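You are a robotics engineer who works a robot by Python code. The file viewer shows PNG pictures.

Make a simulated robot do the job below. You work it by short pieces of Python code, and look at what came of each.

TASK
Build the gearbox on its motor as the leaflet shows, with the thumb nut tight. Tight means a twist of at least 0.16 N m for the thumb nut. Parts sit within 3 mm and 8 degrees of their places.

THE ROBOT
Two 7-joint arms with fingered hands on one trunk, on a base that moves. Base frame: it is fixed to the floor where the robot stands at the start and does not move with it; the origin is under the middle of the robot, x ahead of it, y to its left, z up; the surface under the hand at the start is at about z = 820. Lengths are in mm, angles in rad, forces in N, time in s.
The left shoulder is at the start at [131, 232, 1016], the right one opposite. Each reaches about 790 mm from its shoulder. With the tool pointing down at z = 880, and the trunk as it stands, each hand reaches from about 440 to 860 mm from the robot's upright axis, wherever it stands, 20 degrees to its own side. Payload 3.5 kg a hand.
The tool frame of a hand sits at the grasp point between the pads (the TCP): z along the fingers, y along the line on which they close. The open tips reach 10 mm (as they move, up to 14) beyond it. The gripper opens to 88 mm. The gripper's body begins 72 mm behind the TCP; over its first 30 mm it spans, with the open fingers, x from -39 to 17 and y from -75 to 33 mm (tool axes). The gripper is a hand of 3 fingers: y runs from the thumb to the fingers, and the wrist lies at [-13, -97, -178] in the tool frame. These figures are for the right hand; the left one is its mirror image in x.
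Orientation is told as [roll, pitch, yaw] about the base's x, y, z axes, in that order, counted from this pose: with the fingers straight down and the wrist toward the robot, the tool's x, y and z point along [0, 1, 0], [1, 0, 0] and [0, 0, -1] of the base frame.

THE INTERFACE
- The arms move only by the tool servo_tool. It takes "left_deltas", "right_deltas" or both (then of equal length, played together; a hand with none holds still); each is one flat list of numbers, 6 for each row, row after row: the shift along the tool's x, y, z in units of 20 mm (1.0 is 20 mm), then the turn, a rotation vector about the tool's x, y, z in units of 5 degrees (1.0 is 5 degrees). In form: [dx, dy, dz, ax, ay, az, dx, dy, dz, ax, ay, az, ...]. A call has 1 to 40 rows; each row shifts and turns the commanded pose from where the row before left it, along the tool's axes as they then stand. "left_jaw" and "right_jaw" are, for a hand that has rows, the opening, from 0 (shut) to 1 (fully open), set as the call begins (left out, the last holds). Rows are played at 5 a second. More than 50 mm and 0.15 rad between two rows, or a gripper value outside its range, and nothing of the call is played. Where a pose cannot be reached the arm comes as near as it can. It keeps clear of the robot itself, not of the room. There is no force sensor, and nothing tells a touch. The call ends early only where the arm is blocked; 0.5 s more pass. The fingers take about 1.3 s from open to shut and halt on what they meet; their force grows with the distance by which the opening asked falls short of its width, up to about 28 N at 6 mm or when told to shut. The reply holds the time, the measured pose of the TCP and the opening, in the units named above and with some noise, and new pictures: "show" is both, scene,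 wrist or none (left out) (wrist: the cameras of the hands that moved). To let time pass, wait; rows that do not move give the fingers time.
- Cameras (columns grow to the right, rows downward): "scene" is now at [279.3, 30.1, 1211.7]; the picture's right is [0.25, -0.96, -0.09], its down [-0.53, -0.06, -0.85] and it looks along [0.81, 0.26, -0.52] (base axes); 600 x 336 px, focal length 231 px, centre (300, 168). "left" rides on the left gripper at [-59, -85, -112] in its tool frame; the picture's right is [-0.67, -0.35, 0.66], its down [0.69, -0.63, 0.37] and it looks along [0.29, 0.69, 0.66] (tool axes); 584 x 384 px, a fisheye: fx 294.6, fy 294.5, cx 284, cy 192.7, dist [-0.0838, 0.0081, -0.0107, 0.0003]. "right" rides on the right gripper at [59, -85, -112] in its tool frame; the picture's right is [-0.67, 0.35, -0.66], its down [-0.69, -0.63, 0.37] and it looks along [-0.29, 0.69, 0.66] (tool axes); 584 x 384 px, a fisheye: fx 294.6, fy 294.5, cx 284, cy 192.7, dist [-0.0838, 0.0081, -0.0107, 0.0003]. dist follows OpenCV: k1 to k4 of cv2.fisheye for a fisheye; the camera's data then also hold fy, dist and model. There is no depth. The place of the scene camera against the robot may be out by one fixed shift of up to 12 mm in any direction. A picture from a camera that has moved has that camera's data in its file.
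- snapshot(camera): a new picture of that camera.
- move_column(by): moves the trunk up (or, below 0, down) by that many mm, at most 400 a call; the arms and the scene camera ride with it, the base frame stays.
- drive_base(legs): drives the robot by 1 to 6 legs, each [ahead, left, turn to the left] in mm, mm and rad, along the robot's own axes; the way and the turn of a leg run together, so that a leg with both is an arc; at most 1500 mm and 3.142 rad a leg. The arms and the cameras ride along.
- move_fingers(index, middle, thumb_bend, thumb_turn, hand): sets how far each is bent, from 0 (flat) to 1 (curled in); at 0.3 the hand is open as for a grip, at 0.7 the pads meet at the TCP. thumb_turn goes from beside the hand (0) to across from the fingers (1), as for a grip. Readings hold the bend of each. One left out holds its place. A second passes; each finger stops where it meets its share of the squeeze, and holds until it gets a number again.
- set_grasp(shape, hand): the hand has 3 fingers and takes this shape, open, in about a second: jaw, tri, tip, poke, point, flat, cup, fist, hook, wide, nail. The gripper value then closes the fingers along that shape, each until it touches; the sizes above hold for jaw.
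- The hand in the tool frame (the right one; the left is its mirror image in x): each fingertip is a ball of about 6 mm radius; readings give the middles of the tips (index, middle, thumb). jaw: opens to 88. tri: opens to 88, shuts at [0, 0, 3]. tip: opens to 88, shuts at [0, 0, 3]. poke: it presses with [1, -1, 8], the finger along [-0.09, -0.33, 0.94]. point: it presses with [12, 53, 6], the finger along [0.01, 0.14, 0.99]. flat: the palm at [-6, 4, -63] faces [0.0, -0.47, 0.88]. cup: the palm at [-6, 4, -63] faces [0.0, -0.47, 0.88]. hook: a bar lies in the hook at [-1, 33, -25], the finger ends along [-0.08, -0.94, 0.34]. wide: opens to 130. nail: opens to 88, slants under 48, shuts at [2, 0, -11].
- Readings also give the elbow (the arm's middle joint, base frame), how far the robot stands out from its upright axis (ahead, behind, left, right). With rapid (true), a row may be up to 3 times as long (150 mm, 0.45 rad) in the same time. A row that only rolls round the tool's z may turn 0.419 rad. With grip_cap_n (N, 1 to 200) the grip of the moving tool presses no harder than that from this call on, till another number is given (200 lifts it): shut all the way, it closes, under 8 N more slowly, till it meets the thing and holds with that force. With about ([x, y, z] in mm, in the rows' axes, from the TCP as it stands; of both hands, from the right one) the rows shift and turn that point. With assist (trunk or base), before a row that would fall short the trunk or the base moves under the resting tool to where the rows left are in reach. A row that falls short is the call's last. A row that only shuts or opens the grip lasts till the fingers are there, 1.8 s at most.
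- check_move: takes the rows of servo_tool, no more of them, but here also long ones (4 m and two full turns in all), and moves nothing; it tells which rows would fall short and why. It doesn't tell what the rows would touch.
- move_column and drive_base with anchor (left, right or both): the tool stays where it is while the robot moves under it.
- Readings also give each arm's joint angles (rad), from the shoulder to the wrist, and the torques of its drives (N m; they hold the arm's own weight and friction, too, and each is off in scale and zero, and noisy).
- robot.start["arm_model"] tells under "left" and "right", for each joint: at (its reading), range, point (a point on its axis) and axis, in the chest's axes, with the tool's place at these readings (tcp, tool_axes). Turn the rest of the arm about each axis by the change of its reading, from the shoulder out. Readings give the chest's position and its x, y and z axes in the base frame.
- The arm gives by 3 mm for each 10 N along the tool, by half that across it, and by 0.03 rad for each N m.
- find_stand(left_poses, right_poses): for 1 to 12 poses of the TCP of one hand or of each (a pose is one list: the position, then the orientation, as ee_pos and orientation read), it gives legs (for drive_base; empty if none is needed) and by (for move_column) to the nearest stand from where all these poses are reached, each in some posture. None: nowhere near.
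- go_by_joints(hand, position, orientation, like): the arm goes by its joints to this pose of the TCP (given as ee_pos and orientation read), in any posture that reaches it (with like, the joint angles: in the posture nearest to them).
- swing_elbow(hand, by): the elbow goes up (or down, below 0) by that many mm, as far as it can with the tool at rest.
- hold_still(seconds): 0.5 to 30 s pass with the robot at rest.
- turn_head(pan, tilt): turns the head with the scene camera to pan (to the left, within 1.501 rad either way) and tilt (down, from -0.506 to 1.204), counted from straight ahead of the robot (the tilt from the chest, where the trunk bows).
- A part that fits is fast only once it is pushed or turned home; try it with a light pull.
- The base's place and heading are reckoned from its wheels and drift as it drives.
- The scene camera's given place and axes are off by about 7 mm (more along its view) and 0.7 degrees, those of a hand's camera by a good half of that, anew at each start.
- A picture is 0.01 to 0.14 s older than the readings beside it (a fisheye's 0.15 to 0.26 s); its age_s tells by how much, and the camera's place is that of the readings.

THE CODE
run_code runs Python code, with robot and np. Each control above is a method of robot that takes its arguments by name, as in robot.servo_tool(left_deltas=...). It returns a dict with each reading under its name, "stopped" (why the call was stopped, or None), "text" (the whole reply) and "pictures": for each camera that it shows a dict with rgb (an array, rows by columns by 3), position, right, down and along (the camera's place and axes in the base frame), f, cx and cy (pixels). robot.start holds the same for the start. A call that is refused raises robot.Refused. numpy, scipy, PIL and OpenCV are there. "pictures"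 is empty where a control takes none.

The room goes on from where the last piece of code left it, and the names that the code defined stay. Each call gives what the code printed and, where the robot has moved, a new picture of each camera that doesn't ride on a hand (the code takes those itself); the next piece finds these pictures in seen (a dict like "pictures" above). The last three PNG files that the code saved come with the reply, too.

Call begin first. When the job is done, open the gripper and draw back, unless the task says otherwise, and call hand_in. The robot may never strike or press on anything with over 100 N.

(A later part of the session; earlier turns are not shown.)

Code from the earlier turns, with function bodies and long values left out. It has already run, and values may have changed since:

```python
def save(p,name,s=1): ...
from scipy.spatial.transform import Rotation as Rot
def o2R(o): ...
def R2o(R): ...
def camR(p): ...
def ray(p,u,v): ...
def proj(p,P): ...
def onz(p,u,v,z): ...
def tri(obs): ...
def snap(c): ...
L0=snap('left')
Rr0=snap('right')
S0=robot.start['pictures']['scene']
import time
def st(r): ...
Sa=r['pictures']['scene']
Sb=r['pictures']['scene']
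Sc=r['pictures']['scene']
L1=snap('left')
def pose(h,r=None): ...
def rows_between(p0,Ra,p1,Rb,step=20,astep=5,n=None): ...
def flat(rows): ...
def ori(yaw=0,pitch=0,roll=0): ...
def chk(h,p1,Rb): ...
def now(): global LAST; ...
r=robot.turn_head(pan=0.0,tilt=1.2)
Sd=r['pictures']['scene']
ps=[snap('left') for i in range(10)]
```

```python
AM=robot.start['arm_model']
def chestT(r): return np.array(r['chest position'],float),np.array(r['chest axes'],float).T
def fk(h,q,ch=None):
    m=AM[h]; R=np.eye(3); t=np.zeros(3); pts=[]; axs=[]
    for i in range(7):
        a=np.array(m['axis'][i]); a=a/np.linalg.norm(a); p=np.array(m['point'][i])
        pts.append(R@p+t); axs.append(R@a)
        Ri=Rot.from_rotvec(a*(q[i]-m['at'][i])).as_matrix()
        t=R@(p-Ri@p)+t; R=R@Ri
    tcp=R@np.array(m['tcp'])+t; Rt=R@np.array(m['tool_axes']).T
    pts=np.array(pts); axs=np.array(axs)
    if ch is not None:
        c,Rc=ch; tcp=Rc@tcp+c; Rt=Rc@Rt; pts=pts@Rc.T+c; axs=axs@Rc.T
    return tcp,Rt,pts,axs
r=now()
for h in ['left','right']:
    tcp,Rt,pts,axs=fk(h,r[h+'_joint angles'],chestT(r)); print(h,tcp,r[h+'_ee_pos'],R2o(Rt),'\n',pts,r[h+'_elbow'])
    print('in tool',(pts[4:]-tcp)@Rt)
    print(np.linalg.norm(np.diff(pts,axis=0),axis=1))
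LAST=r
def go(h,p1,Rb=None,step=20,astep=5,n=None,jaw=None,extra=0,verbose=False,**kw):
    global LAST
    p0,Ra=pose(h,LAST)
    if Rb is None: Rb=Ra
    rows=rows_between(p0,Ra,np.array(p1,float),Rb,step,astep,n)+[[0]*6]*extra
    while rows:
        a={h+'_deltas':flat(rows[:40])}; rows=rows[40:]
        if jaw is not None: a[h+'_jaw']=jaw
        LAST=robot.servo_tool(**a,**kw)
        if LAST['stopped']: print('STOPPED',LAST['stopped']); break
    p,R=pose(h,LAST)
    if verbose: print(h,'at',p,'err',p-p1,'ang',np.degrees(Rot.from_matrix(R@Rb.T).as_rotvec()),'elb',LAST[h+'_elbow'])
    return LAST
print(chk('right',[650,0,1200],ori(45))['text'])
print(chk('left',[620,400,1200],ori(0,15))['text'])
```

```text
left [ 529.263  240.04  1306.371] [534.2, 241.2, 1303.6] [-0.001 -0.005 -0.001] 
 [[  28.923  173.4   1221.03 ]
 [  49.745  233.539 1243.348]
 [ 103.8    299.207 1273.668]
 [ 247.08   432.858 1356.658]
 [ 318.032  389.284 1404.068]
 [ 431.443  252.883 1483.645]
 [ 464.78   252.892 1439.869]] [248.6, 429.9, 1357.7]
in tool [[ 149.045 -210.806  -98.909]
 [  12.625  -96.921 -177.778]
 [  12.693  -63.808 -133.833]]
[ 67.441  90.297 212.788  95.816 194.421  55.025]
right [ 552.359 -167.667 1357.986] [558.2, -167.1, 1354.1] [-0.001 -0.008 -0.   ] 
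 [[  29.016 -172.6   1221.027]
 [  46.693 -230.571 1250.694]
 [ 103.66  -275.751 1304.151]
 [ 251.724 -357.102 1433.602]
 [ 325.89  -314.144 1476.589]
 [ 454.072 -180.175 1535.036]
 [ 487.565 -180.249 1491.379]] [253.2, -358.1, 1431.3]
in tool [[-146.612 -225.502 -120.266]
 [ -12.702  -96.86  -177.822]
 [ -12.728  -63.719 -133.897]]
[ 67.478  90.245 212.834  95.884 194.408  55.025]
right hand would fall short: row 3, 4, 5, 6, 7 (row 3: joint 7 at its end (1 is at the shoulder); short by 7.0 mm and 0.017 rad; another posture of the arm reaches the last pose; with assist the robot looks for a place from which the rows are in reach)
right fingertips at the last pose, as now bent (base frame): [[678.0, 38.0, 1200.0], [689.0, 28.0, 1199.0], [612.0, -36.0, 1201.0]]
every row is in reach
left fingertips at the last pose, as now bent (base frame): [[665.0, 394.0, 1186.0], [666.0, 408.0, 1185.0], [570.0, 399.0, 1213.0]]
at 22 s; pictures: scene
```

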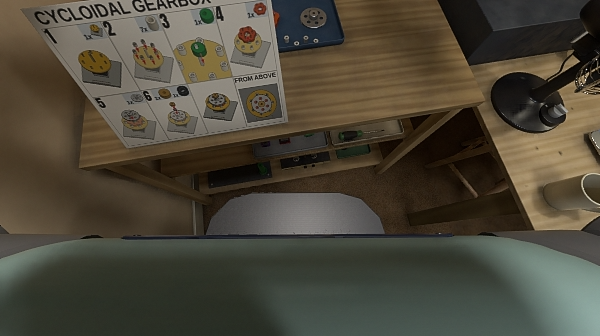

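```python
print('skirt',onz(Sd,203,205,0),onz(Sd,203,230,0),onz(Sd,194,225,100))
print('leg L',onz(Sd,208,203,0),'leg R',onz(Sd,378,173,0))
print('table',onz(Sd,79,167,820),onz(Sd,485,102,820),onz(Sd,87,100,820))
print('side table',onz(Sd,475,110,740),onz(Sd,535,229,740), 'leg', onz(Sd,409,220,0))
print('leaflet',onz(Sd,127,148,820),onz(Sd,287,122,820),onz(Sd,22,9,1090))
print('corner', tri([(Sc,215,30),(Sb,80,290)]), onz(Sc,241,152,820), onz(Sc,507,178,820))
for z in (820,):
    print(onz(Sc,238,150,z))
print('shelf', tri([(Sb,439,197),(Sa,520,15)]))
for u,v in [(439,199),(300,203),(140,205)]:
    d=ray(Sb,u,v); print(d, np.array(Sb['position'])+d*(760-Sb['position'][0])/d[0])
```

```text
skirt [290.762 578.531  -0.   ] [146.547 560.557  -0.   ] [168.448 571.888 100.   ]
leg L [302.684 550.115   0.   ] leg R [ 488.899 -485.903    0.   ]
table [267.824 564.856 820.   ] [ 458.519 -518.807  820.   ] [465.444 598.654 820.   ]
side table [ 481.955 -553.86   740.   ] [ 117.356 -632.828  740.   ] leg [ 202.362 -638.372    0.   ]
leaflet [320.061 453.896 820.   ] [396.088  35.45  820.   ] [ 462.738  471.037 1090.   ]
corner (array([ 368.961,  233.271, 1395.852]), [array([12.8,  1.6]), array([-18.7,   1.8])]) [855.198 672.498 820.   ] [1073.391 -425.423  820.   ]
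[864.671 696.242 820.   ]
shelf (array([ 806.914, -414.838, 1438.543]), [array([6.3, 2.7]), array([-9.7, -2.2])])
[ 0.855 -0.51  -0.089] [ 760.    -368.753 1445.43 ]
[ 0.993  0.001 -0.12 ] [ 760.       1.61  1434.666]
[ 0.818  0.565 -0.106] [ 760.     428.424 1429.18 ]
at 22 s; pictures: none, as the robot has not moved
```

```python
print(chk('right',[680,-130,1050],ori(0,10))['text'])
go('right',[680,-130,1050],ori(0,10),verbose=True); st(LAST)
R1=snap('right'); save(R1,'a.png',2.5)
r=robot.turn_head(pan=0.2,tilt=0.6)
```

```text
every row is in reach
right fingertips at the last pose, as now bent (base frame): [[724.0, -126.0, 1040.0], [725.0, -140.0, 1039.0], [627.0, -131.0, 1059.0]]
right at [ 677.1 -128.7 1049.3] err [-2.9  1.3 -0.7] ang [0.112 0.371 0.209] elb [350.0, -267.3, 1267.1]
left [534.0, 241.5, 1303.6] [-0.001, -0.001, 0.001] w 87.7 elb [249.5, 434.0, 1355.3] q [1.813, 1.239, -1.068, 1.599, 2.072, -1.871, 1.375]
right [677.1, -128.7, 1049.3] [0.002, 0.181, 0.004] w 87.4 elb [350.0, -267.3, 1267.1] q [1.684, 0.545, -1.56, 0.778, -1.915, 1.26, -2.866]
t 27.3 stopped None base [-1.9, -1.7, 0.001] trunk [-300.0, 155.0] chest [-5.5, 0.3, 1223.6] [0.9976, 0.0, -0.0694]
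at 29 s; pictures: scene, a.png
```

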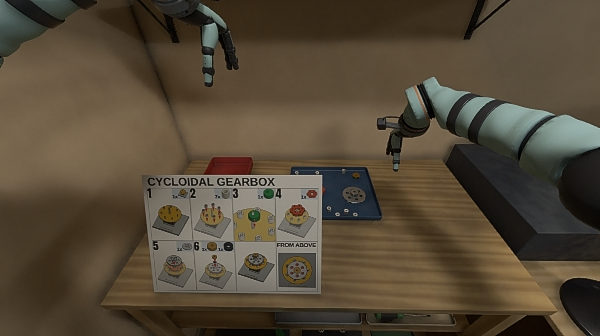

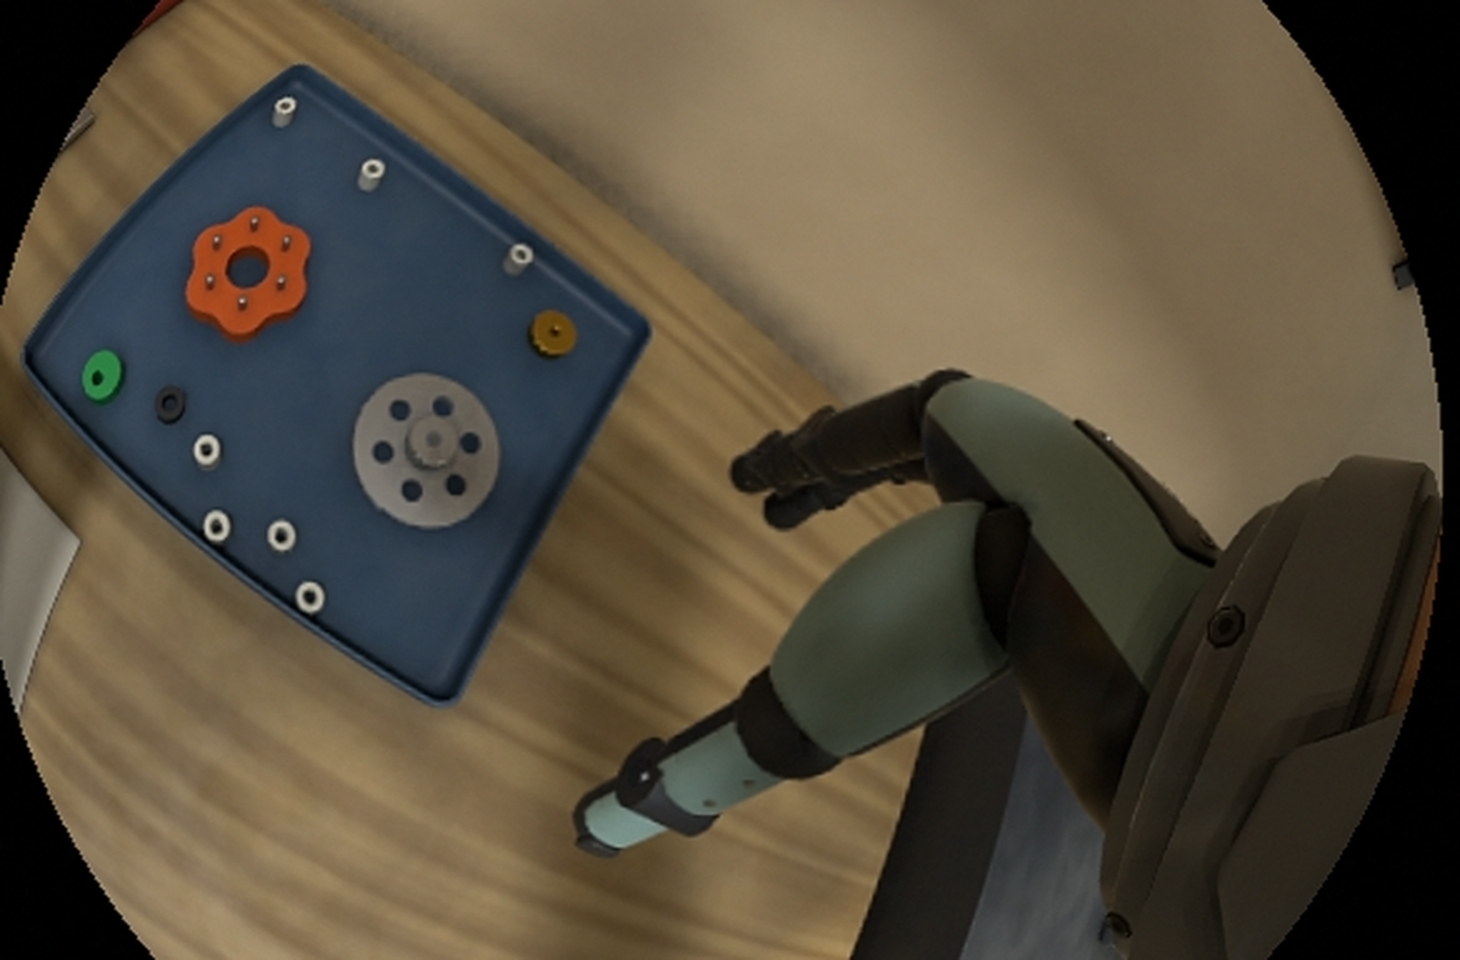

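```python
LF=dict(BL=np.array([316,456,820.]),BR=np.array([395,32,820.]),TL=np.array([465,478,1090.]),TR=np.array([533,57,1091.]))
g=np.linspace(0,1,16)
LFP=np.array([(1-a)*((1-b)*LF['BL']+b*LF['BR'])+a*((1-b)*LF['TL']+b*LF['TR']) for a in g for b in np.linspace(0,1,30)])
def segd(P,a,b):
    ab=b-a; t=np.clip((P-a)@ab/max(ab@ab,1e-9),0,1); return np.linalg.norm(P-(a+t[:,None]*ab),axis=1).min()
def caps(h,q,ch):
    tcp,Rt,pts,axs=fk(h,q,ch); sx=-1 if h=='left' else 1
    T=lambda x,y,z: tcp+Rt@np.array([sx*x,y,z])
    return [('upper',pts[1],pts[3],60),('fore',pts[3],pts[5],50),('wrist',pts[5],pts[6],48),('palm',pts[6],T(-11,-21,-90),45),('cam',T(59,-85,-112),T(65,-95,-130),25),('thumb',T(0,-50,-70),T(0,-50,0),14),('fing',T(0,40,-70),T(0,50,0),18)]
def clear(h,q,ch):
    out={}
    for n,a,b,r in caps(h,q,ch):
        out[n]=round(segd(LFP,a,b)-r)
    w=min((540+0.18*p[0]-p[1])*0.984-r for n,a,b,r in caps(h,q,ch) for p in (a,b))
    out['wall']=round(w)
    return out
print(chk('left',[640,320,1130],ori(0,10))['text'])
go('left',[600,290,1220],ori(0,5),verbose=True); print(clear('left',LAST['left_joint angles'],chestT(LAST)))
go('left',[640,320,1130],ori(0,10),verbose=True); print(clear('left',LAST['left_joint angles'],chestT(LAST)))
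L2=snap('left'); save(L2,'a.png',2.5); st(LAST)
```

```text
every row is in reach
left fingertips at the last pose, as now bent (base frame): [[686.0, 314.0, 1121.0], [687.0, 328.0, 1119.0], [589.0, 319.0, 1139.0]]
left at [ 599.9  290.1 1220. ] err [-0.1  0.1  0. ] ang [ 0.114  0.099 -0.182] elb [274.6, 424.2, 1310.6]
{'upper': 236, 'fore': 232, 'wrist': 228, 'palm': 195, 'cam': 226, 'thumb': 131, 'fing': 177, 'wall': 100}
left at [ 638.3  318.1 1132.9] err [-1.7 -1.9  2.9] ang [-0.169 -0.145  0.259] elb [299.6, 407.4, 1270.6]
{'upper': 191, 'fore': 164, 'wrist': 167, 'palm': 150, 'cam': 158, 'thumb': 94, 'fing': 176, 'wall': 123}
left [638.3, 318.1, 1132.9] [-0.003, 0.172, 0.004] w 87.7 elb [299.6, 407.4, 1270.6] q [1.491, 1.012, -1.058, 1.073, 1.852, -1.593, 0.859]
right [675.4, -128.5, 1048.7] [0.002, 0.181, 0.002] w 87.4 elb [348.1, -270.5, 1267.7] q [1.684, 0.552, -1.56, 0.789, -1.916, 1.26, -2.861]
t 33.5 stopped None base [-1.9, -1.7, 0.001] trunk [-300.0, 155.0] chest [-5.3, 2.0, 1223.9] [0.9975, 0.0, -0.07]
at 33 s; pictures: scene, a.png
```

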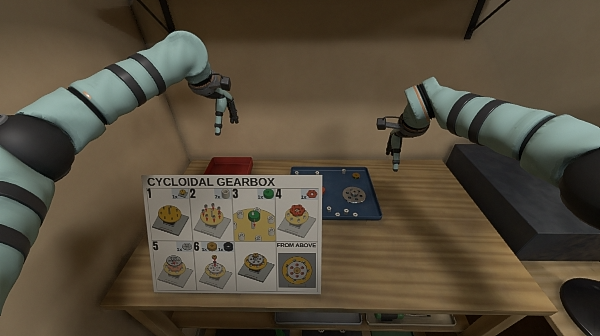

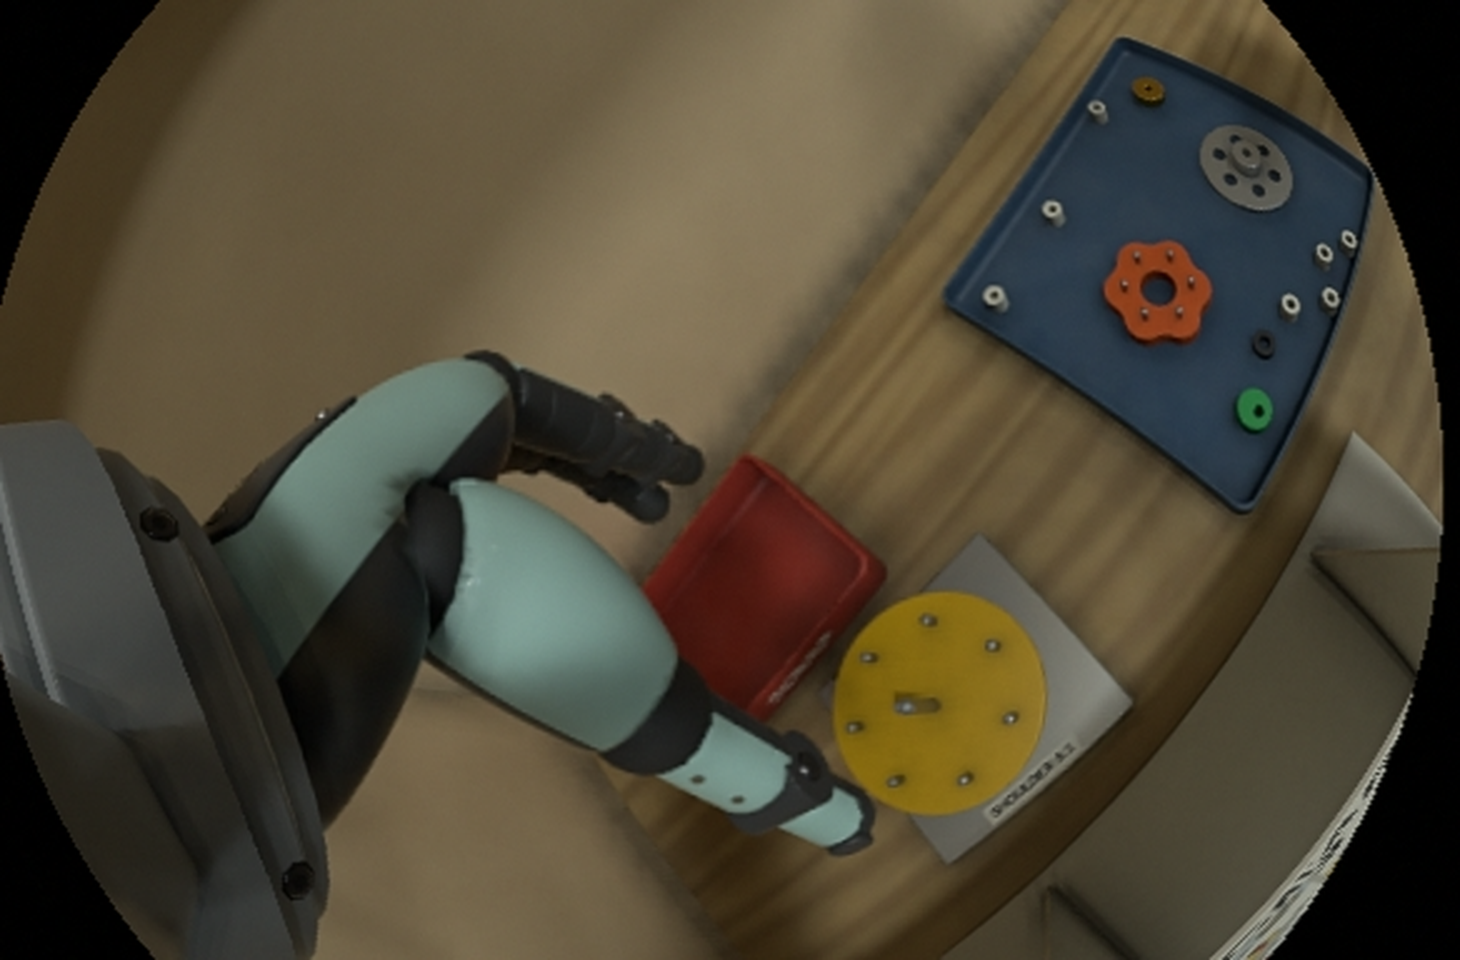

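```python
TR=[(100,74.8,1008.6,19.14)]
def rec(r):
    c,Rc=chestT(r); b=r['robot x, y, heading']
    TR.append((-r['trunk travel left (down, up)'][0],c[0]-b[0],c[2],np.degrees(np.arcsin(-Rc[2,0]))))
rec(LAST)
for by in (75,75):
    LAST=robot.move_column(by=by); LAST=now(); rec(LAST)
L3=snap('left'); R3=snap('right')
LAST=robot.move_column(by=-150); LAST=now(); rec(LAST)
LAST=robot.move_column(by=-50); LAST=now(); rec(LAST); st(LAST)
print(clear('left',LAST['left_joint angles'],chestT(LAST)),clear('right',LAST['right_joint angles'],chestT(LAST)))
L4=snap('left'); save(L4,'a.png',2.5); R4=snap('right')
print(np.array(sorted(TR)))
```

```text
left [639.0, 318.6, 1082.2] [-0.003, 0.174, 0.002] w 87.7 elb [320.7, 393.4, 1149.6] q [1.274, 0.857, -0.433, 1.161, 1.6, -1.995, 0.965]
right [674.3, -130.9, 1008.1] [-0.002, 0.167, 0.001] w 87.4 elb [356.0, -287.3, 1250.9] q [1.84, 0.648, -1.782, 0.977, -1.752, 1.14, -2.707]
t 42.4 stopped None base [-1.9, -1.7, 0.001] trunk [-250.0, 205.0] chest [8.0, 0.6, 1174.8] [0.9934, -0.0001, -0.1147]
{'upper': 106, 'fore': 76, 'wrist': 124, 'palm': 117, 'cam': 112, 'thumb': 79, 'fing': 172, 'wall': 140} {'upper': 356, 'fore': 191, 'wrist': 183, 'palm': 186, 'cam': 128, 'thumb': 198, 'fing': 248, 'wall': 677}
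[[ 100.      74.8   1008.6     19.14 ]
 [ 250.       9.9   1174.8      6.586]
 [ 300.      -3.4   1223.9      4.014]
 [ 300.      -3.2   1225.1      3.957]
 [ 375.     -19.    1298.8      1.284]
 [ 450.     -23.7   1375.1      0.212]]
at 42 s; pictures: scene, a.png
```

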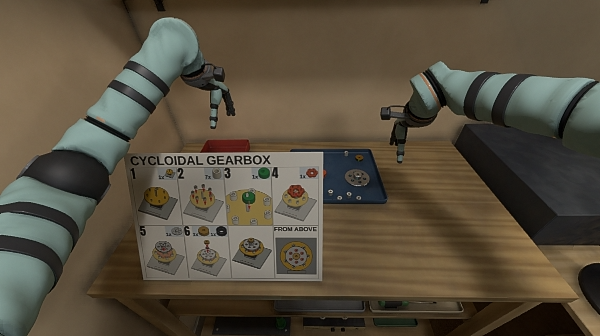

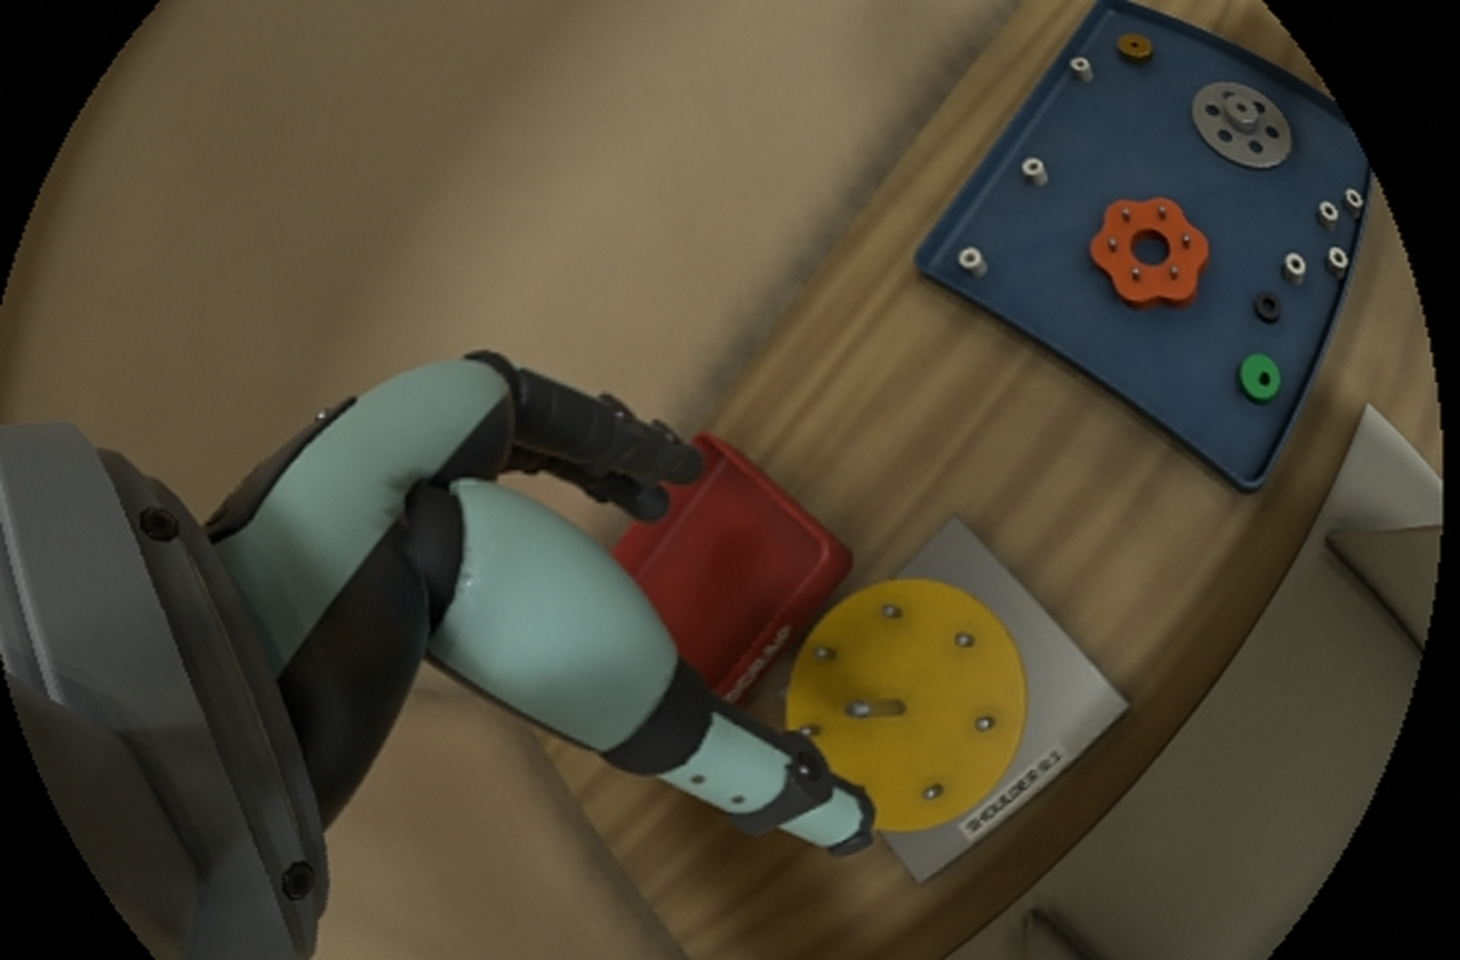

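```python
def rotm(a,t):
    K=np.array([[0,-a[2],a[1]],[a[2],0,-a[0]],[-a[1],a[0],0]]); return np.eye(3)+np.sin(t)*K+(1-np.cos(t))*K@K
MA={h:dict(ax=np.array([np.array(a)/np.linalg.norm(a) for a in AM[h]['axis']]),pt=np.array(AM[h]['point']),at=np.array(AM[h]['at']),rg=np.array(AM[h]['range']),tcp=np.array(AM[h]['tcp']),Rt=np.array(AM[h]['tool_axes']).T) for h in ('left','right')}
def fk(h,q,ch=None):
    m=MA[h]; R=np.eye(3); t=np.zeros(3); pts=np.zeros((7,3)); axs=np.zeros((7,3))
    for i in range(7):
        a=m['ax'][i]; p=m['pt'][i]; pts[i]=R@p+t; axs[i]=R@a
        Ri=rotm(a,q[i]-m['at'][i]); t=R@(p-Ri@p)+t; R=R@Ri
    tcp=R@m['tcp']+t; Rt=R@m['Rt']
    if ch is not None:
        c,Rc=ch; tcp=Rc@tcp+c; Rt=Rc@Rt; pts=pts@Rc.T+c; axs=axs@Rc.T
    return tcp,Rt,pts,axs
def wrap(a): return (a+np.pi)%(2*np.pi)-np.pi
def sub1(a,u,v):
    u=u-a*(a@u); v=v-a*(a@v); return np.arctan2(a@np.cross(u,v),u@v)
def ik_all(h,P,R,ch,q3s=None):
    m=MA[h]; c,Rc=ch; P=Rc.T@(np.array(P,float)-c); R=Rc.T@R
    wt=(m['pt'][5]-m['tcp'])@m['Rt']; W=P+R@wt; out=[]
    if np.linalg.norm(W-m['pt'][1])>640: return out
    q=m['at'].copy(); q[3]=1.2
    for q3 in (np.arange(-2.4,0.41,0.2) if q3s is None else q3s):
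        q[2]=q3; ok=False
        for it in range(25):
            _,_,pts,axs=fk(h,q); e=W-pts[5]
            if np.linalg.norm(e)<0.3: ok=True; break
            J=np.array([np.cross(axs[i],pts[5]-pts[i]) for i in (0,1,3)]).T
            d=J.T@np.linalg.solve(J@J.T+25*np.eye(3),e); d*=min(1,0.5/np.abs(d).max())
            q[[0,1,3]]+=d; q[:4]=np.clip(q[:4],m['rg'][:4,0],m['rg'][:4,1])
        if not ok: q=m['at'].copy(); q[3]=1.2; continue
        qq=q.copy(); qq[4:]=0; _,Rz,pts,axs=fk(h,qq); a5,a6,a7=axs[4:]; Rw=R@Rz.T; v=Rw@a7
        ca=(a5@v); k=a5@a6; k2=a6@a7
        cr=np.cross(a5,a6); al=(ca-k*k2)/(1-k*k); be=(k2-k*ca)/(1-k*k); g2=(1-al*al-be*be-2*al*be*k)/(cr@cr)
        if g2<0: continue
        for s in (1,-1):
            z=al*a5+be*a6+s*np.sqrt(g2)*cr
            q6=sub1(a6,a7,z); q5=sub1(a5,z,v); Rr=(rotm(a5,q5)@rotm(a6,q6)).T@Rw
            u=np.cross(a7,[0.3,0.5,0.8]); q7=sub1(a7,u,Rr@u)
            s7=np.array(list(q[:4])+[q5,q6,q7])
            mg=np.minimum(s7-m['rg'][:,0],m['rg'][:,1]-s7).min()
            if mg>0.03: out.append((s7,mg))
    return out
TRa=np.array([(0,135,880,29)]+[t for i,t in enumerate(sorted(TR)) if i!=3])
def chest_at(b,s):
    x=np.interp(s,TRa[:,0],TRa[:,1]); z=np.interp(s,TRa[:,0],TRa[:,2]); pt=np.radians(np.interp(s,TRa[:,0],TRa[:,3]))
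    Rz=rotm(np.array([0,0,1.]),b[2]); return np.array([b[0],b[1],0])+Rz@np.array([x,0,z]),Rz@rotm(np.array([0,1.,0]),pt)
def best(h,P,R,ch):
    b=(-999,None,None)
    for q,mg in ik_all(h,P,R,ch):
        if mg<0.1: continue
        cl=clear(h,q,ch); v=min(cl.values())
        if v>b[0]: b=(v,q,cl)
    return b
t0=time.time()
M=np.array([648,361,895.])
for h in ('left','right'):
  for b in ([60,10,0.18],[60,10,0.5],[60,10,0.8],[40,130,0.18],[40,130,0.5],[40,130,0.8]):
    for s in (150,250,350):
        ch=chest_at(b,s)
        row=[best(h,M,ori(y),ch)[0] for y in (-90,-60,-30,0,30,60,90,120)]
        if max(row)>0: print(h,b,s,row)
print(time.time()-t0)
```

```text
left [60, 10, 0.18] 150 [-21, -10, -18, -25, -22, -9, 2, -8]
left [40, 130, 0.18] 150 [-9, 1, -8, -17, -17, -8, -5, -41]
right [60, 10, 0.5] 150 [-999, -999, -999, -34, -15, 1, -5, -999]
right [60, 10, 0.8] 150 [-999, -40, -5, 1, 13, 32, 46, 15]
right [60, 10, 0.8] 250 [-999, -999, -37, -7, 8, 31, 44, -999]
right [60, 10, 0.8] 350 [-999, -999, -999, -999, -3, 17, -999, -999]
right [40, 130, 0.5] 150 [-999, -23, -8, -8, 2, 20, 31, 16]
right [40, 130, 0.5] 250 [-999, -999, -20, -11, 1, 20, 26, -999]
right [40, 130, 0.5] 350 [-999, -999, -999, -25, -7, 6, -999, -999]
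right [40, 130, 0.8] 150 [21, 28, 16, 8, 14, 32, 40, 28]
right [40, 130, 0.8] 250 [-999, 20, 13, 6, 16, 41, 64, 67]
right [40, 130, 0.8] 350 [-999, -999, 4, 3, 14, 39, 60, -999]
7.442348003387451
at 42 s; pictures: none, as the robot has not moved
```

```python
print(chk('right',[430,-260,1100],ori(-10,70))['text'])
go('right',[600,-200,1100],ori(0,20),verbose=True)
print(chk('right',[430,-260,1100],ori(-10,70))['text'])
print(chk('right',[380,-260,1150],ori(-30,60))['text'])
print(chk('right',[380,-260,1150],ori(-60,40))['text'])
```

```text
right hand would fall short: row 4, 5, 6, 7, 8 (row 4: joint 7 at its end (1 is at the shoulder); short by 7.0 mm and 0.035 rad; the last pose is in reach with the trunk moved by 50.0 mm; with assist the robot looks for a place from which the rows are in reach)
right fingertips at the last pose, as now bent (base frame): [[444.0, -256.0, 1052.0], [441.0, -270.0, 1051.0], [410.0, -255.0, 1145.0]]
right at [ 598.5 -199.2 1099.8] err [-1.5  0.8 -0.2] ang [ 0.107 -0.348 -0.153] elb [314.6, -351.8, 1319.1]
right hand would fall short: row 2, 3, 4, 5, 6, 7 (row 2: joint 7 at its end (1 is at the shoulder); short by 19.0 mm and 0.105 rad; the last pose is in reach with the trunk moved by 50.0 mm; with assist the robot looks for a place from which the rows are in reach)
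right fingertips at the last pose, as now bent (base frame): [[446.0, -258.0, 1053.0], [443.0, -272.0, 1052.0], [413.0, -257.0, 1147.0]]
every row is in reach
right fingertips at the last pose, as now bent (base frame): [[402.0, -267.0, 1107.0], [395.0, -279.0, 1105.0], [358.0, -247.0, 1193.0]]
every row is in reach
right fingertips at the last pose, as now bent (base frame): [[403.0, -289.0, 1117.0], [391.0, -296.0, 1116.0], [361.0, -227.0, 1182.0]]
at 46 s; pictures: scene
```

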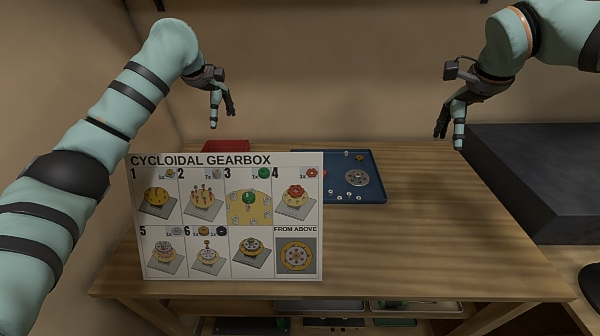

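```python
print(chk('right',[400,-240,1130],ori(-35,65))['text'])
go('right',[400,-240,1130],ori(-35,65),verbose=True); st(LAST)
R5=snap('right'); save(R5,'a.png',2); print(R5['position'],R5['along'])
```

```text
every row is in reach
right fingertips at the last pose, as now bent (base frame): [[419.0, -247.0, 1085.0], [410.0, -259.0, 1084.0], [382.0, -228.0, 1175.0]]
right at [ 402.7 -239.7 1129.6] err [ 2.7  0.3 -0.4] ang [-0.22   0.192  0.386] elb [234.2, -449.1, 1322.4]
left [637.8, 317.3, 1080.1] [-0.002, 0.177, 0.001] w 87.7 elb [320.1, 391.9, 1149.1] q [1.276, 0.853, -0.433, 1.154, 1.597, -1.991, 0.962]
right [402.7, -239.7, 1129.6] [-0.012, 1.135, -0.615] w 87.4 elb [234.2, -449.1, 1322.4] q [2.056, 1.361, -1.869, 1.632, -1.353, 2.0, -2.649]
t 49.8 stopped None base [-1.9, -1.7, 0.001] trunk [-250.0, 205.0] chest [7.1, 0.3, 1175.0] [0.9935, 0.0, -0.114]
[ 490.1 -229.  1253.1] [-0.417 -0.064 -0.906]
at 50 s; pictures: scene, a.png
```

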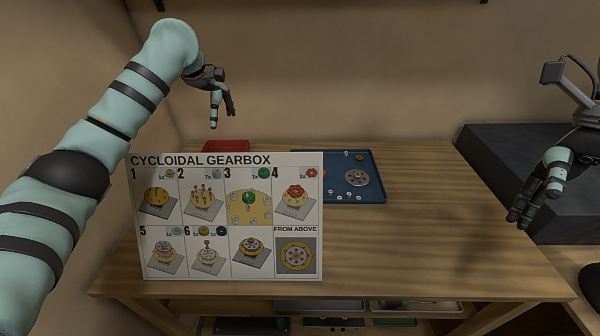

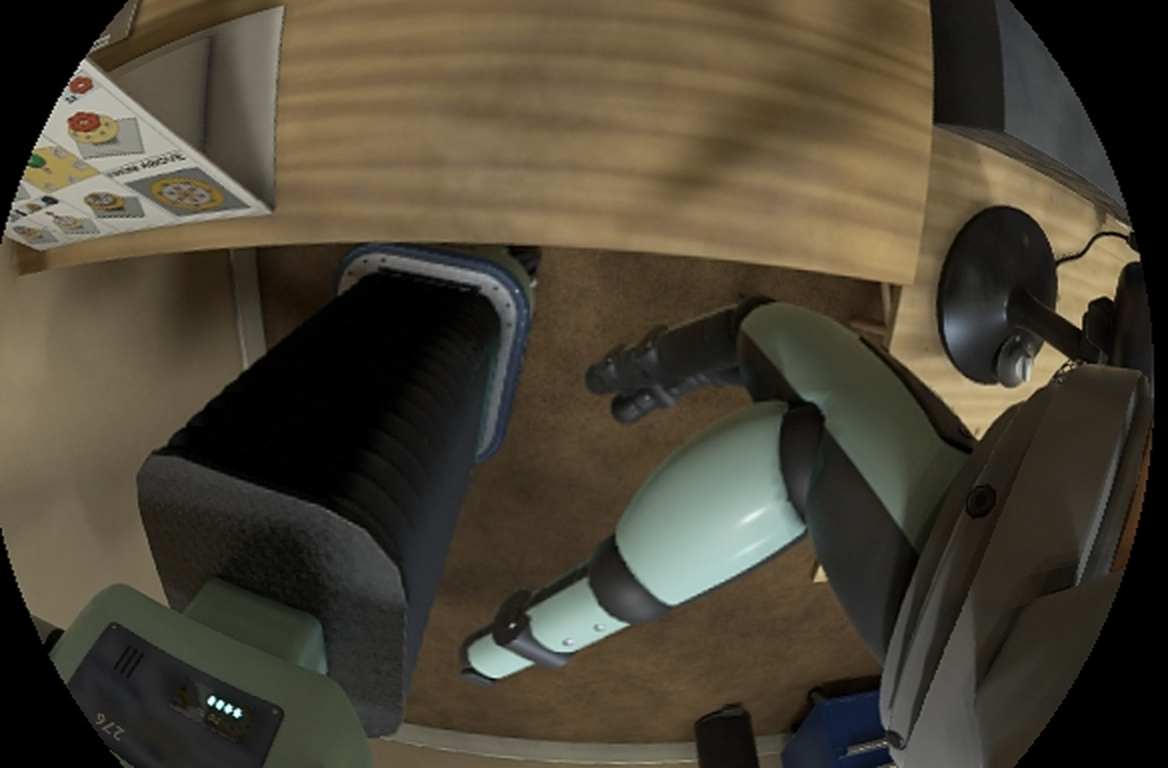

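```python
print('col top', tri([(R5,76,227),(Sd,245,193)]), tri([(R5,166,256),(Sd,341,193)]), tri([(R5,202,290),(Sd,380,219)]))
for z in (250,300,350):
    print(z,[onz(R5,u,v,z)[:2] for u,v in [(168,140),(180,123),(245,129),(265,155),(247,228)]])
print('wheel',onz(R5,269,125,60),onz(R5,268,150,60))
print('leaflet',onz(R5,137,106,820),onz(R5,142,3,823), tri([(R5,44,29),(S0,341,139),(L0,505.5,43)]))
print('edge',onz(R5,250,122,820),onz(R5,457,141,820),onz(R5,10,137,820))
parts={}
for n,a,b,c in [('r1',(284,106),(993,296),(970,259)),('r2',(372,169),(1052,209),(1032,167)),('r3',(521,254),(1096,107),(1079,65)),('r4',(206,448),(1290,303),(1295,263)),('r5',(216,525),(1330,296),(1338,257)),('r6',(281,535),(1324,252),(1328,211)),('r7',(309,597),(1349,239),(1354,198)),('cam',(102,376),(1254,410),(1259,377)),('ring',(169,402),(1264,342),(1267,305)),('nut',(554,331),(1149,90),(1135,46)),('red',(248,267),(1158,289),(1150,246)),('out',(433,439),(1246,152),(1241,106))]:
    X,e=tri([(R1,a[0]/2.5,a[1]/2.5),(L2,b[0]/2.5,b[1]/2.5),(L4,c[0]/2.5,c[1]/2.5)]); parts[n]=X; print(n,X,np.abs(e).max())
```

```text
col top (array([177.006, 106.866, 918.813]), [array([-2.5, -1.7]), array([2.5, 1.7])]) (array([179.482, -89.804, 911.053]), [array([-2.7, -2.2]), array([2.6, 1.2])]) (array([ 128.102, -159.798,  916.193]), [array([-0.8, -0.7]), array([0.9, 0.3])])
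250 [array([135.085, 178.637]), array([209.998, 136.85 ]), array([ 235.09 , -110.591]), array([ 156.595, -200.092]), array([-162.14, -190.97])]
300 [array([152.781, 158.319]), array([223.96 , 118.614]), array([ 247.801, -116.493]), array([ 173.219, -201.533]), array([-129.629, -192.865])]
350 [array([170.477, 138.   ]), array([237.922, 100.378]), array([ 260.512, -122.395]), array([ 189.843, -202.974]), array([ -97.118, -194.761])]
wheel [ 225.869 -182.966   60.   ] [ 118.285 -202.362   60.   ]
leaflet [385.989  15.52  820.   ] [570.442  46.792 823.   ] (array([ 532.448,   46.318, 1076.478]), [array([-10.1,  -8. ]), array([ 7.5, 12.6]), array([10.1,  7.5])])
edge [ 392.427 -183.192  820.   ] [ 460.041 -527.134  820.   ] [270.097 504.121 820.   ]
r1 [837.611 172.699 820.008] 0.8
r2 [852.516  89.014 820.427] 0.9
r3 [887.781 -18.308 819.614] 1.0
r4 [668.463  22.577 821.173] 1.1
r5 [646.121  -8.511 821.084] 1.1
r6 [667.816 -36.993 819.958] 1.1
r7 [655.452 -67.275 820.343] 1.2
cam [646.612 101.614 814.865] 1.0
ring [669.534  58.873 813.604] 1.0
nut [863.671 -67.879 819.769] 1.7
red [751.069  85.802 818.148] 1.1
out [759.062 -62.357 828.329] 0.9
at 50 s; pictures: none, as the robot has not moved
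```

```python
def best(h,P,R,ch,q3s=None):
    b=(-999,None,None)
    for q,mg in ik_all(h,P,R,ch,q3s):
        if mg<0.1 or q[3]<0.45: continue
        cl=clear(h,q,ch); v=min(cl.values())
        if v>b[0]: b=(v,q,cl)
    return b
t0=time.time()
M=np.array([648,361,885.])
ys=(0,30,60,90,120,150)
for by in (30,100,170):
  bx=(70-0.175*by)/0.9845
  for hd in (0.7,0.9,1.1):
    for s in (150,230,300):
        ch=chest_at([bx,by,hd],s)
        row=[best('right',M,ori(y),ch)[0] for y in ys]
        row2=[best('right',M+[-42,0,0],ori(y),ch)[0] for y in (90,120)]
        row3=[max(best('right',parts[n]*[1,1,0]+[0,0,815],ori(y),ch)[0] for y in (-30,0,30,60,90)) for n in ('r1','r3','nut','r5','cam')]
        print(round(bx),by,hd,s,row,row2,row3)
print(time.time()-t0)
```

```text
66 30 0.7 150 [-4, 8, 27, 41, 9, -999] [30, 33] [99, 152, 169, 161, 93]
66 30 0.7 230 [-12, 3, 25, 37, -999, -999] [29, 28] [77, 162, 200, 161, 93]
66 30 0.7 300 [-25, -4, 16, 13, -999, -999] [20, -999] [-999, -999, 174, 161, 93]
66 30 0.9 150 [9, 18, 39, 37, 17, -7] [43, 30] [79, 127, 135, 141, 93]
66 30 0.9 230 [6, 17, 41, 64, 54, -999] [46, 62] [89, 153, 181, 161, 93]
66 30 0.9 300 [-2, 13, 38, 58, 33, -999] [42, 53] [54, 137, 184, 161, 93]
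66 30 1.1 150 [14, 22, 21, 18, 7, -1] [22, 13] [61, 88, 100, 111, 93]
66 30 1.1 230 [15, 25, 49, 77, 67, 43] [47, 77] [78, 133, 158, 154, 91]
66 30 1.1 300 [10, 22, 49, 77, 85, -999] [47, 78] [74, 133, 170, 161, 93]
53 100 0.7 150 [3, 12, 30, 45, 24, -7] [34, 40] [65, 108, 131, 156, 93]
53 100 0.7 230 [-1, 10, 33, 52, 44, -999] [37, 50] [59, 116, 155, 161, 93]
53 100 0.7 300 [-6, 7, 30, 45, -999, -999] [34, 38] [-999, -999, 132, 161, 93]
53 100 0.9 150 [10, 18, 34, 27, 18, 6] [33, 25] [48, 89, 94, 126, 93]
53 100 0.9 230 [10, 19, 43, 69, 70, 39] [47, 71] [60, 108, 140, 150, 93]
53 100 0.9 300 [6, 17, 43, 69, 71, -999] [47, 69] [45, 89, 139, 161, 93]
53 100 1.1 150 [13, 5, 1, 0, -1, 0] [18, -1] [20, 33, 61, 97, 69]
53 100 1.1 230 [15, 23, 48, 75, 72, 59] [47, 79] [50, 91, 119, 118, 72]
53 100 1.1 300 [13, 23, 50, 82, 98, 78] [47, 85] [72, 87, 126, 161, 91]
41 170 0.7 150 [4, 10, 27, 43, 30, 10] [29, 42] [35, 69, 96, 142, 85]
41 170 0.7 230 [3, 12, 35, 57, 61, 21] [39, 58] [31, 64, 107, 158, 88]
41 170 0.7 300 [1, 11, 35, 56, 47, -999] [39, 55] [0, -999, -999, 152, 79]
41 170 0.9 150 [9, 12, 21, 18, 16, 10] [20, 19] [23, 52, 64, 108, 72]
41 170 0.9 230 [10, 18, 41, 66, 77, 57] [45, 71] [44, 60, 95, 120, 83]
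41 170 0.9 300 [9, 19, 45, 72, 84, 60] [47, 75] [48, -999, 74, 148, 78]
41 170 1.1 150 [-2, 8, 27, 48, 4, -5] [32, 23] [24, 10, 30, 35, 29]
41 170 1.1 230 [13, 20, 41, 66, 75, 66] [44, 73] [51, 43, 74, 81, 47]
41 170 1.1 300 [13, 22, 49, 81, 102, 96] [47, 85] [71, 20, 63, 139, 72]
34.537774324417114
at 50 s; pictures: none, as the robot has not moved
```

```python
ch=chest_at([52,80,1.1],280)
def lst(P,R,ch,h='right',mincl=25,q3s=None):
    for q,mg in ik_all(h,P,R,ch,q3s):
        cl=clear(h,q,ch); v=min(cl.values())
        if v>mincl: print('   ',np.round(q,2),'mg %.2f'%mg,v,min(cl,key=cl.get),np.round(fk(h,q,ch)[2][3]))
Q3=np.array([-1.9,-1.5,-1.1,-0.7])
for y in (60,90,120,150):
    print('motor',y); lst(M,ori(y),ch,q3s=Q3)
for n,ys in (('r1',(0,45,90)),('r3',(0,30)),('nut',(0,30)),('r5',(45,90)),('cam',(60,90,120))):
    for y in ys:
        print(n,y); lst(parts[n]*[1,1,0]+[0,0,815],ori(y),ch,q3s=Q3[:2])
```

```text
motor 60
    [ 1.4   1.41 -1.9   1.69  0.96 -0.51  1.38] mg 0.67 47 fore [ 589.   49. 1244.]
    [ 1.4   1.41 -1.9   1.69 -2.44  0.51 -2.02] mg 0.43 47 fore [ 589.   49. 1244.]
    [ 1.11  1.43 -1.5   1.69  1.07 -0.65  1.21] mg 0.82 43 fore [ 591.   26. 1211.]
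    [ 1.11  1.43 -1.5   1.69 -2.4   0.65 -2.26] mg 0.46 43 fore [ 591.   26. 1211.]
    [ 0.82  1.39 -1.1   1.69  1.13 -0.79  1.08] mg 0.83 32 fore [ 589.    7. 1174.]
    [ 0.82  1.39 -1.1   1.69 -2.42  0.79 -2.47] mg 0.44 32 fore [ 589.    7. 1174.]
motor 90
    [ 1.38  1.4  -1.9   1.51  2.35 -0.31 -0.52] mg 0.52 72 fore [ 589.   49. 1239.]
    [ 1.38  1.4  -1.9   1.51 -0.95  0.31  2.46] mg 0.54 72 fore [ 589.   49. 1239.]
    [ 1.1   1.42 -1.5   1.51  2.04 -0.46 -0.26] mg 0.82 62 upper [ 591.   27. 1209.]
    [ 1.1   1.42 -1.5   1.51 -1.33  0.46  2.65] mg 0.35 62 upper [ 591.   27. 1209.]
    [ 0.83  1.38 -1.1   1.5   1.88 -0.63 -0.13] mg 0.99 40 upper [ 589.    9. 1174.]
    [ 0.83  1.38 -1.1   1.5  -1.59  0.63  2.68] mg 0.32 40 upper [ 589.    9. 1174.]
motor 120
    [ 1.36  1.29 -1.9   1.21 -0.53  0.83  1.38] mg 0.67 71 upper [ 586.   78. 1223.]
    [ 1.13  1.31 -1.5   1.21  2.73 -0.91 -1.11] mg 0.13 46 upper [ 589.   57. 1194.]
    [ 1.13  1.31 -1.5   1.21 -0.89  0.91  1.55] mg 1.07 46 upper [ 589.   57. 1194.]
motor 150
    [ 1.34  1.09 -1.9   0.82 -0.71  1.43  0.76] mg 0.67 46 upper [ 571.  130. 1194.]
r1 0
    [ 1.09  1.4  -1.9   1.18  1.19 -0.63  1.93] mg 0.67 53 upper [ 591.   22. 1196.]
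    [ 1.09  1.4  -1.9   1.18 -2.28  0.63 -1.53] mg 0.58 53 upper [ 591.   22. 1196.]
    [ 0.85  1.42 -1.5   1.18  1.15 -0.76  1.84] mg 1.07 45 upper [ 589.   -2. 1175.]
    [ 0.85  1.42 -1.5   1.18 -2.38  0.76 -1.69] mg 0.48 45 upper [ 589.   -2. 1175.]
r1 45
    [ 0.99  1.44 -1.9   1.03 -0.    0.2   2.05] mg 0.67 54 upper [ 590.    2. 1189.]
    [ 0.76  1.45 -1.5   1.03  2.51 -0.25 -0.4 ] mg 0.35 53 upper [ 587.  -21. 1173.]
    [ 0.76  1.45 -1.5   1.03 -0.75  0.25  2.61] mg 0.39 53 upper [ 587.  -21. 1173.]
r1 90
r3 0
    [ 0.76  1.55 -1.9   0.96  1.86 -0.14  0.98] mg 0.67 78 upper [ 583.  -48. 1191.]
    [ 0.76  1.55 -1.9   0.96 -1.35  0.14 -2.23] mg 0.67 78 upper [ 583.  -48. 1191.]
    [ 0.52  1.56 -1.5   0.96  1.65 -0.24  1.09] mg 0.92 85 upper [ 578.  -68. 1182.]
    [ 0.52  1.56 -1.5   0.96 -1.62  0.24 -2.18] mg 0.82 85 upper [ 578.  -68. 1182.]
r3 30
    [ 0.63  1.48 -1.9   0.7  -2.35 -0.52 -1.23] mg 0.51 65 upper [ 580.  -52. 1163.]
    [ 0.63  1.48 -1.9   0.7   0.52  0.52  1.65] mg 0.67 65 upper [ 580.  -52. 1163.]
    [ 0.44  1.49 -1.5   0.7  -2.76 -0.47 -1.05] mg 0.10 74 upper [ 575.  -70. 1157.]
    [ 0.44  1.49 -1.5   0.7   0.14  0.47  1.85] mg 0.67 74 upper [ 575.  -70. 1157.]
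nut 0
    [ 0.67  1.64 -1.9   1.09  0.24 -0.02  2.54] mg 0.46 101 upper [ 577.  -74. 1208.]
    [ 0.39  1.65 -1.5   1.09  1.3  -0.1   1.41] mg 0.91 109 upper [ 571.  -92. 1203.]
    [ 0.39  1.65 -1.5   1.09 -1.89  0.1  -1.78] mg 0.91 109 upper [ 571.  -92. 1203.]
nut 30
    [ 0.53  1.57 -1.9   0.84 -2.07 -0.56 -1.5 ] mg 0.67 90 upper [ 575.  -78. 1181.]
    [ 0.53  1.57 -1.9   0.84  0.79  0.56  1.36] mg 0.67 90 upper [ 575.  -78. 1181.]
    [ 0.3   1.58 -1.5   0.85 -2.39 -0.48 -1.37] mg 0.47 101 upper [ 568.  -96. 1178.]
    [ 0.3   1.58 -1.5   0.85  0.5   0.48  1.52] mg 0.81 101 upper [ 568.  -96. 1178.]
r5 45
    [ 0.56  1.92 -1.9   1.94  1.91  0.61 -0.31] mg 0.57 76 cam [ 551. -114. 1277.]
    [ 0.17  1.92 -1.5   1.95  1.94  0.61 -0.31] mg 0.57 76 cam [ 551. -116. 1276.]
r5 90
    [ 0.58  1.86 -1.9   1.64 -2.15 -0.75 -2.49] mg 0.51 134 fore [ 558. -108. 1262.]
    [ 0.58  1.86 -1.9   1.64  0.6   0.75  0.26] mg 0.67 134 fore [ 558. -108. 1262.]
    [ 0.2   1.86 -1.5   1.64 -2.19 -0.73 -2.47] mg 0.53 136 fore [ 555. -115. 1261.]
    [ 0.2   1.86 -1.5   1.64  0.58  0.73  0.3 ] mg 0.70 136 fore [ 555. -115. 1261.]
cam 60
    [ 0.83  1.82 -1.9   1.92 -0.8  -0.36  2.74] mg 0.26 50 cam [ 566.  -90. 1258.]
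    [ 0.83  1.82 -1.9   1.92  2.16  0.36 -0.58] mg 0.60 50 cam [ 566.  -90. 1258.]
    [ 0.47  1.83 -1.5   1.92 -0.72 -0.33  2.64] mg 0.36 50 cam [ 563. -100. 1254.]
    [ 0.47  1.83 -1.5   1.92  2.25  0.33 -0.67] mg 0.59 50 cam [ 563. -100. 1254.]
cam 90
    [ 0.84  1.79 -1.9   1.71 -2.36 -0.42 -2.37] mg 0.50 76 fore [ 570.  -83. 1251.]
    [ 0.84  1.79 -1.9   1.71  0.57  0.42  0.56] mg 0.67 76 fore [ 570.  -83. 1251.]
    [ 0.49  1.79 -1.5   1.72 -2.51 -0.38 -2.26] mg 0.35 78 fore [ 566.  -96. 1245.]
    [ 0.49  1.79 -1.5   1.72  0.44  0.38  0.69] mg 0.77 78 fore [ 566.  -96. 1245.]
cam 120
    [ 0.9   1.7  -1.9   1.5  -0.13  0.81  0.62] mg 0.67 85 fore [ 578.  -63. 1235.]
    [ 0.57  1.71 -1.5   1.5  -0.28  0.81  0.74] mg 0.86 88 fore [ 574.  -81. 1225.]
at 50 s; pictures: none, as the robot has not moved
```

```python
ch=chestT(LAST)
def toW(b,P):
    return rotm(np.array([0,0,1.]),b[2])@np.array(P)+[b[0],b[1],0]
for P,R in [([330,80,1200],ori(-60,-20)),([350,120,1220],ori(-45,-45)),([380,150,1250],ori(-30,-70)),([330,150,1330],ori(-30,-110))]:
    print(P)
    for q,mg in ik_all('left',P,R,ch,np.array([-1.2,-0.9,-0.6,-0.3,0])):
        if q[5]<0:
            print('  ',np.round(q,2),'%.2f'%mg,np.round(fk('left',q,ch)[2][[3,5]]).tolist(),min(clear('left',q,ch).values()),clear('left',q,chest_at([52,80,1.1],250)))
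```

```text
[330, 80, 1200]
   [ 1.93  1.6  -1.2   2.48  2.   -0.75  0.66] 0.03 [[172.0, 489.0, 1312.0], [265.0, 218.0, 1334.0]] 21 {'upper': 534, 'fore': 496, 'wrist': 443, 'palm': 385, 'cam': 470, 'thumb': 368, 'fing': 299, 'wall': -33}
   [ 1.68  1.55 -0.9   2.47  2.   -0.87  0.73] 0.04 [[189.0, 491.0, 1288.0], [265.0, 218.0, 1334.0]] 22 {'upper': 532, 'fore': 496, 'wrist': 443, 'palm': 385, 'cam': 470, 'thumb': 368, 'fing': 299, 'wall': -48}
   [ 1.43  1.44 -0.6   2.46  2.   -1.06  0.82] 0.05 [[215.0, 489.0, 1252.0], [265.0, 218.0, 1334.0]] 29 {'upper': 531, 'fore': 496, 'wrist': 443, 'palm': 385, 'cam': 470, 'thumb': 368, 'fing': 299, 'wall': -67}
   [ 1.23  1.18 -0.3   2.45  2.02 -1.42  0.97] 0.07 [[259.0, 466.0, 1189.0], [265.0, 218.0, 1334.0]] 59 {'upper': 531, 'fore': 496, 'wrist': 443, 'palm': 385, 'cam': 470, 'thumb': 368, 'fing': 299, 'wall': -88}
   [ 1.14  0.64  0.    2.44  2.23 -2.21  1.33] 0.07 [[323.0, 360.0, 1091.0], [265.0, 218.0, 1334.0]] 80 {'upper': 459, 'fore': 469, 'wrist': 443, 'palm': 385, 'cam': 470, 'thumb': 368, 'fing': 299, 'wall': -75}
[350, 120, 1220]
[380, 150, 1250]
[330, 150, 1330]
at 50 s; pictures: none, as the robot has not moved
```

```python
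rng=np.random.default_rng(0); res=[]
ch0=chest_at([0,0,0],250); ch1=chest_at([52,80,1.1],250)
for i in range(30000):
    q=np.array([rng.uniform(-0.6,0.8),rng.uniform(0,0.6),rng.uniform(-1.0,0.3),rng.uniform(1.4,2.3),rng.uniform(0.5,2.5),rng.uniform(-1.8,-0.4),rng.uniform(-1,2)])
    tcp,Rt,pts,axs=fk('left',q,ch0)
    if pts[3][1]<300 or pts[5][1]<200 or tcp[2]<980 or tcp[0]<270 or tcp[0]>360 or tcp[1]<40: continue
    C=caps('left',q,ch0)
    if min(min(a[2],b[2])-r for n,a,b,r in C[2:])<945: continue
    if min(min(a[0],b[0])-r for n,a,b,r in C[3:])<175: continue
    w=min((540+0.18*p[0]-p[1])*0.984-r for n,a,b,r in caps('left',q,ch1) for p in (a,b))
    res.append((w,q,tcp,Rt,pts))
res.sort(key=lambda x:-x[0])
for w,q,tcp,Rt,pts in res[:8]: print(round(w),np.round(q,2),np.round(tcp),np.round(np.degrees(R2o(Rt))),np.round(pts[[3,5]]).tolist())
```

```text
24 [ 0.11  0.55 -0.27  2.27  2.25 -0.9  -0.64] [ 313.   43. 1033.] [-34. -62. -54.] [[77.0, 390.0, 910.0], [302.0, 244.0, 1013.0]]
22 [ 0.2   0.23 -0.12  2.3   2.36 -0.62 -0.35] [ 354.   75. 1190.] [-117.  -53.   20.] [[106.0, 301.0, 880.0], [319.0, 224.0, 1056.0]]
15 [ 0.03  0.3  -0.16  2.28  2.41 -1.07  1.68] [ 310.   77. 1128.] [-152.   19.  -58.] [[50.0, 325.0, 881.0], [293.0, 239.0, 1006.0]]
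15 [ 0.17  0.48 -0.22  2.26  2.07 -0.75  0.44] [ 346.   47. 1093.] [-94. -23. -15.] [[97.0, 370.0, 902.0], [317.0, 239.0, 1032.0]]
13 [ 0.4   0.3  -0.13  2.29  2.43 -0.76 -0.84] [ 333.   43. 1217.] [150. -85. 124.] [[167.0, 315.0, 902.0], [339.0, 214.0, 1108.0]]
12 [ 0.1   0.25 -0.06  2.27  1.95 -1.09  0.53] [ 349.   57. 1074.] [-86. -27. -15.] [[75.0, 312.0, 878.0], [311.0, 251.0, 1030.0]]
9 [ 0.04  0.3  -0.1   2.25  2.34 -1.23  1.75] [ 315.   75. 1101.] [-143.   25.  -53.] [[54.0, 326.0, 881.0], [302.0, 254.0, 1006.0]]
8 [ 0.12  0.44 -0.2   2.19  2.25 -1.46  1.86] [ 294.   47. 1026.] [-126.   41.  -55.] [[80.0, 362.0, 896.0], [320.0, 247.0, 1004.0]]
at 50 s; pictures: none, as the robot has not moved
```

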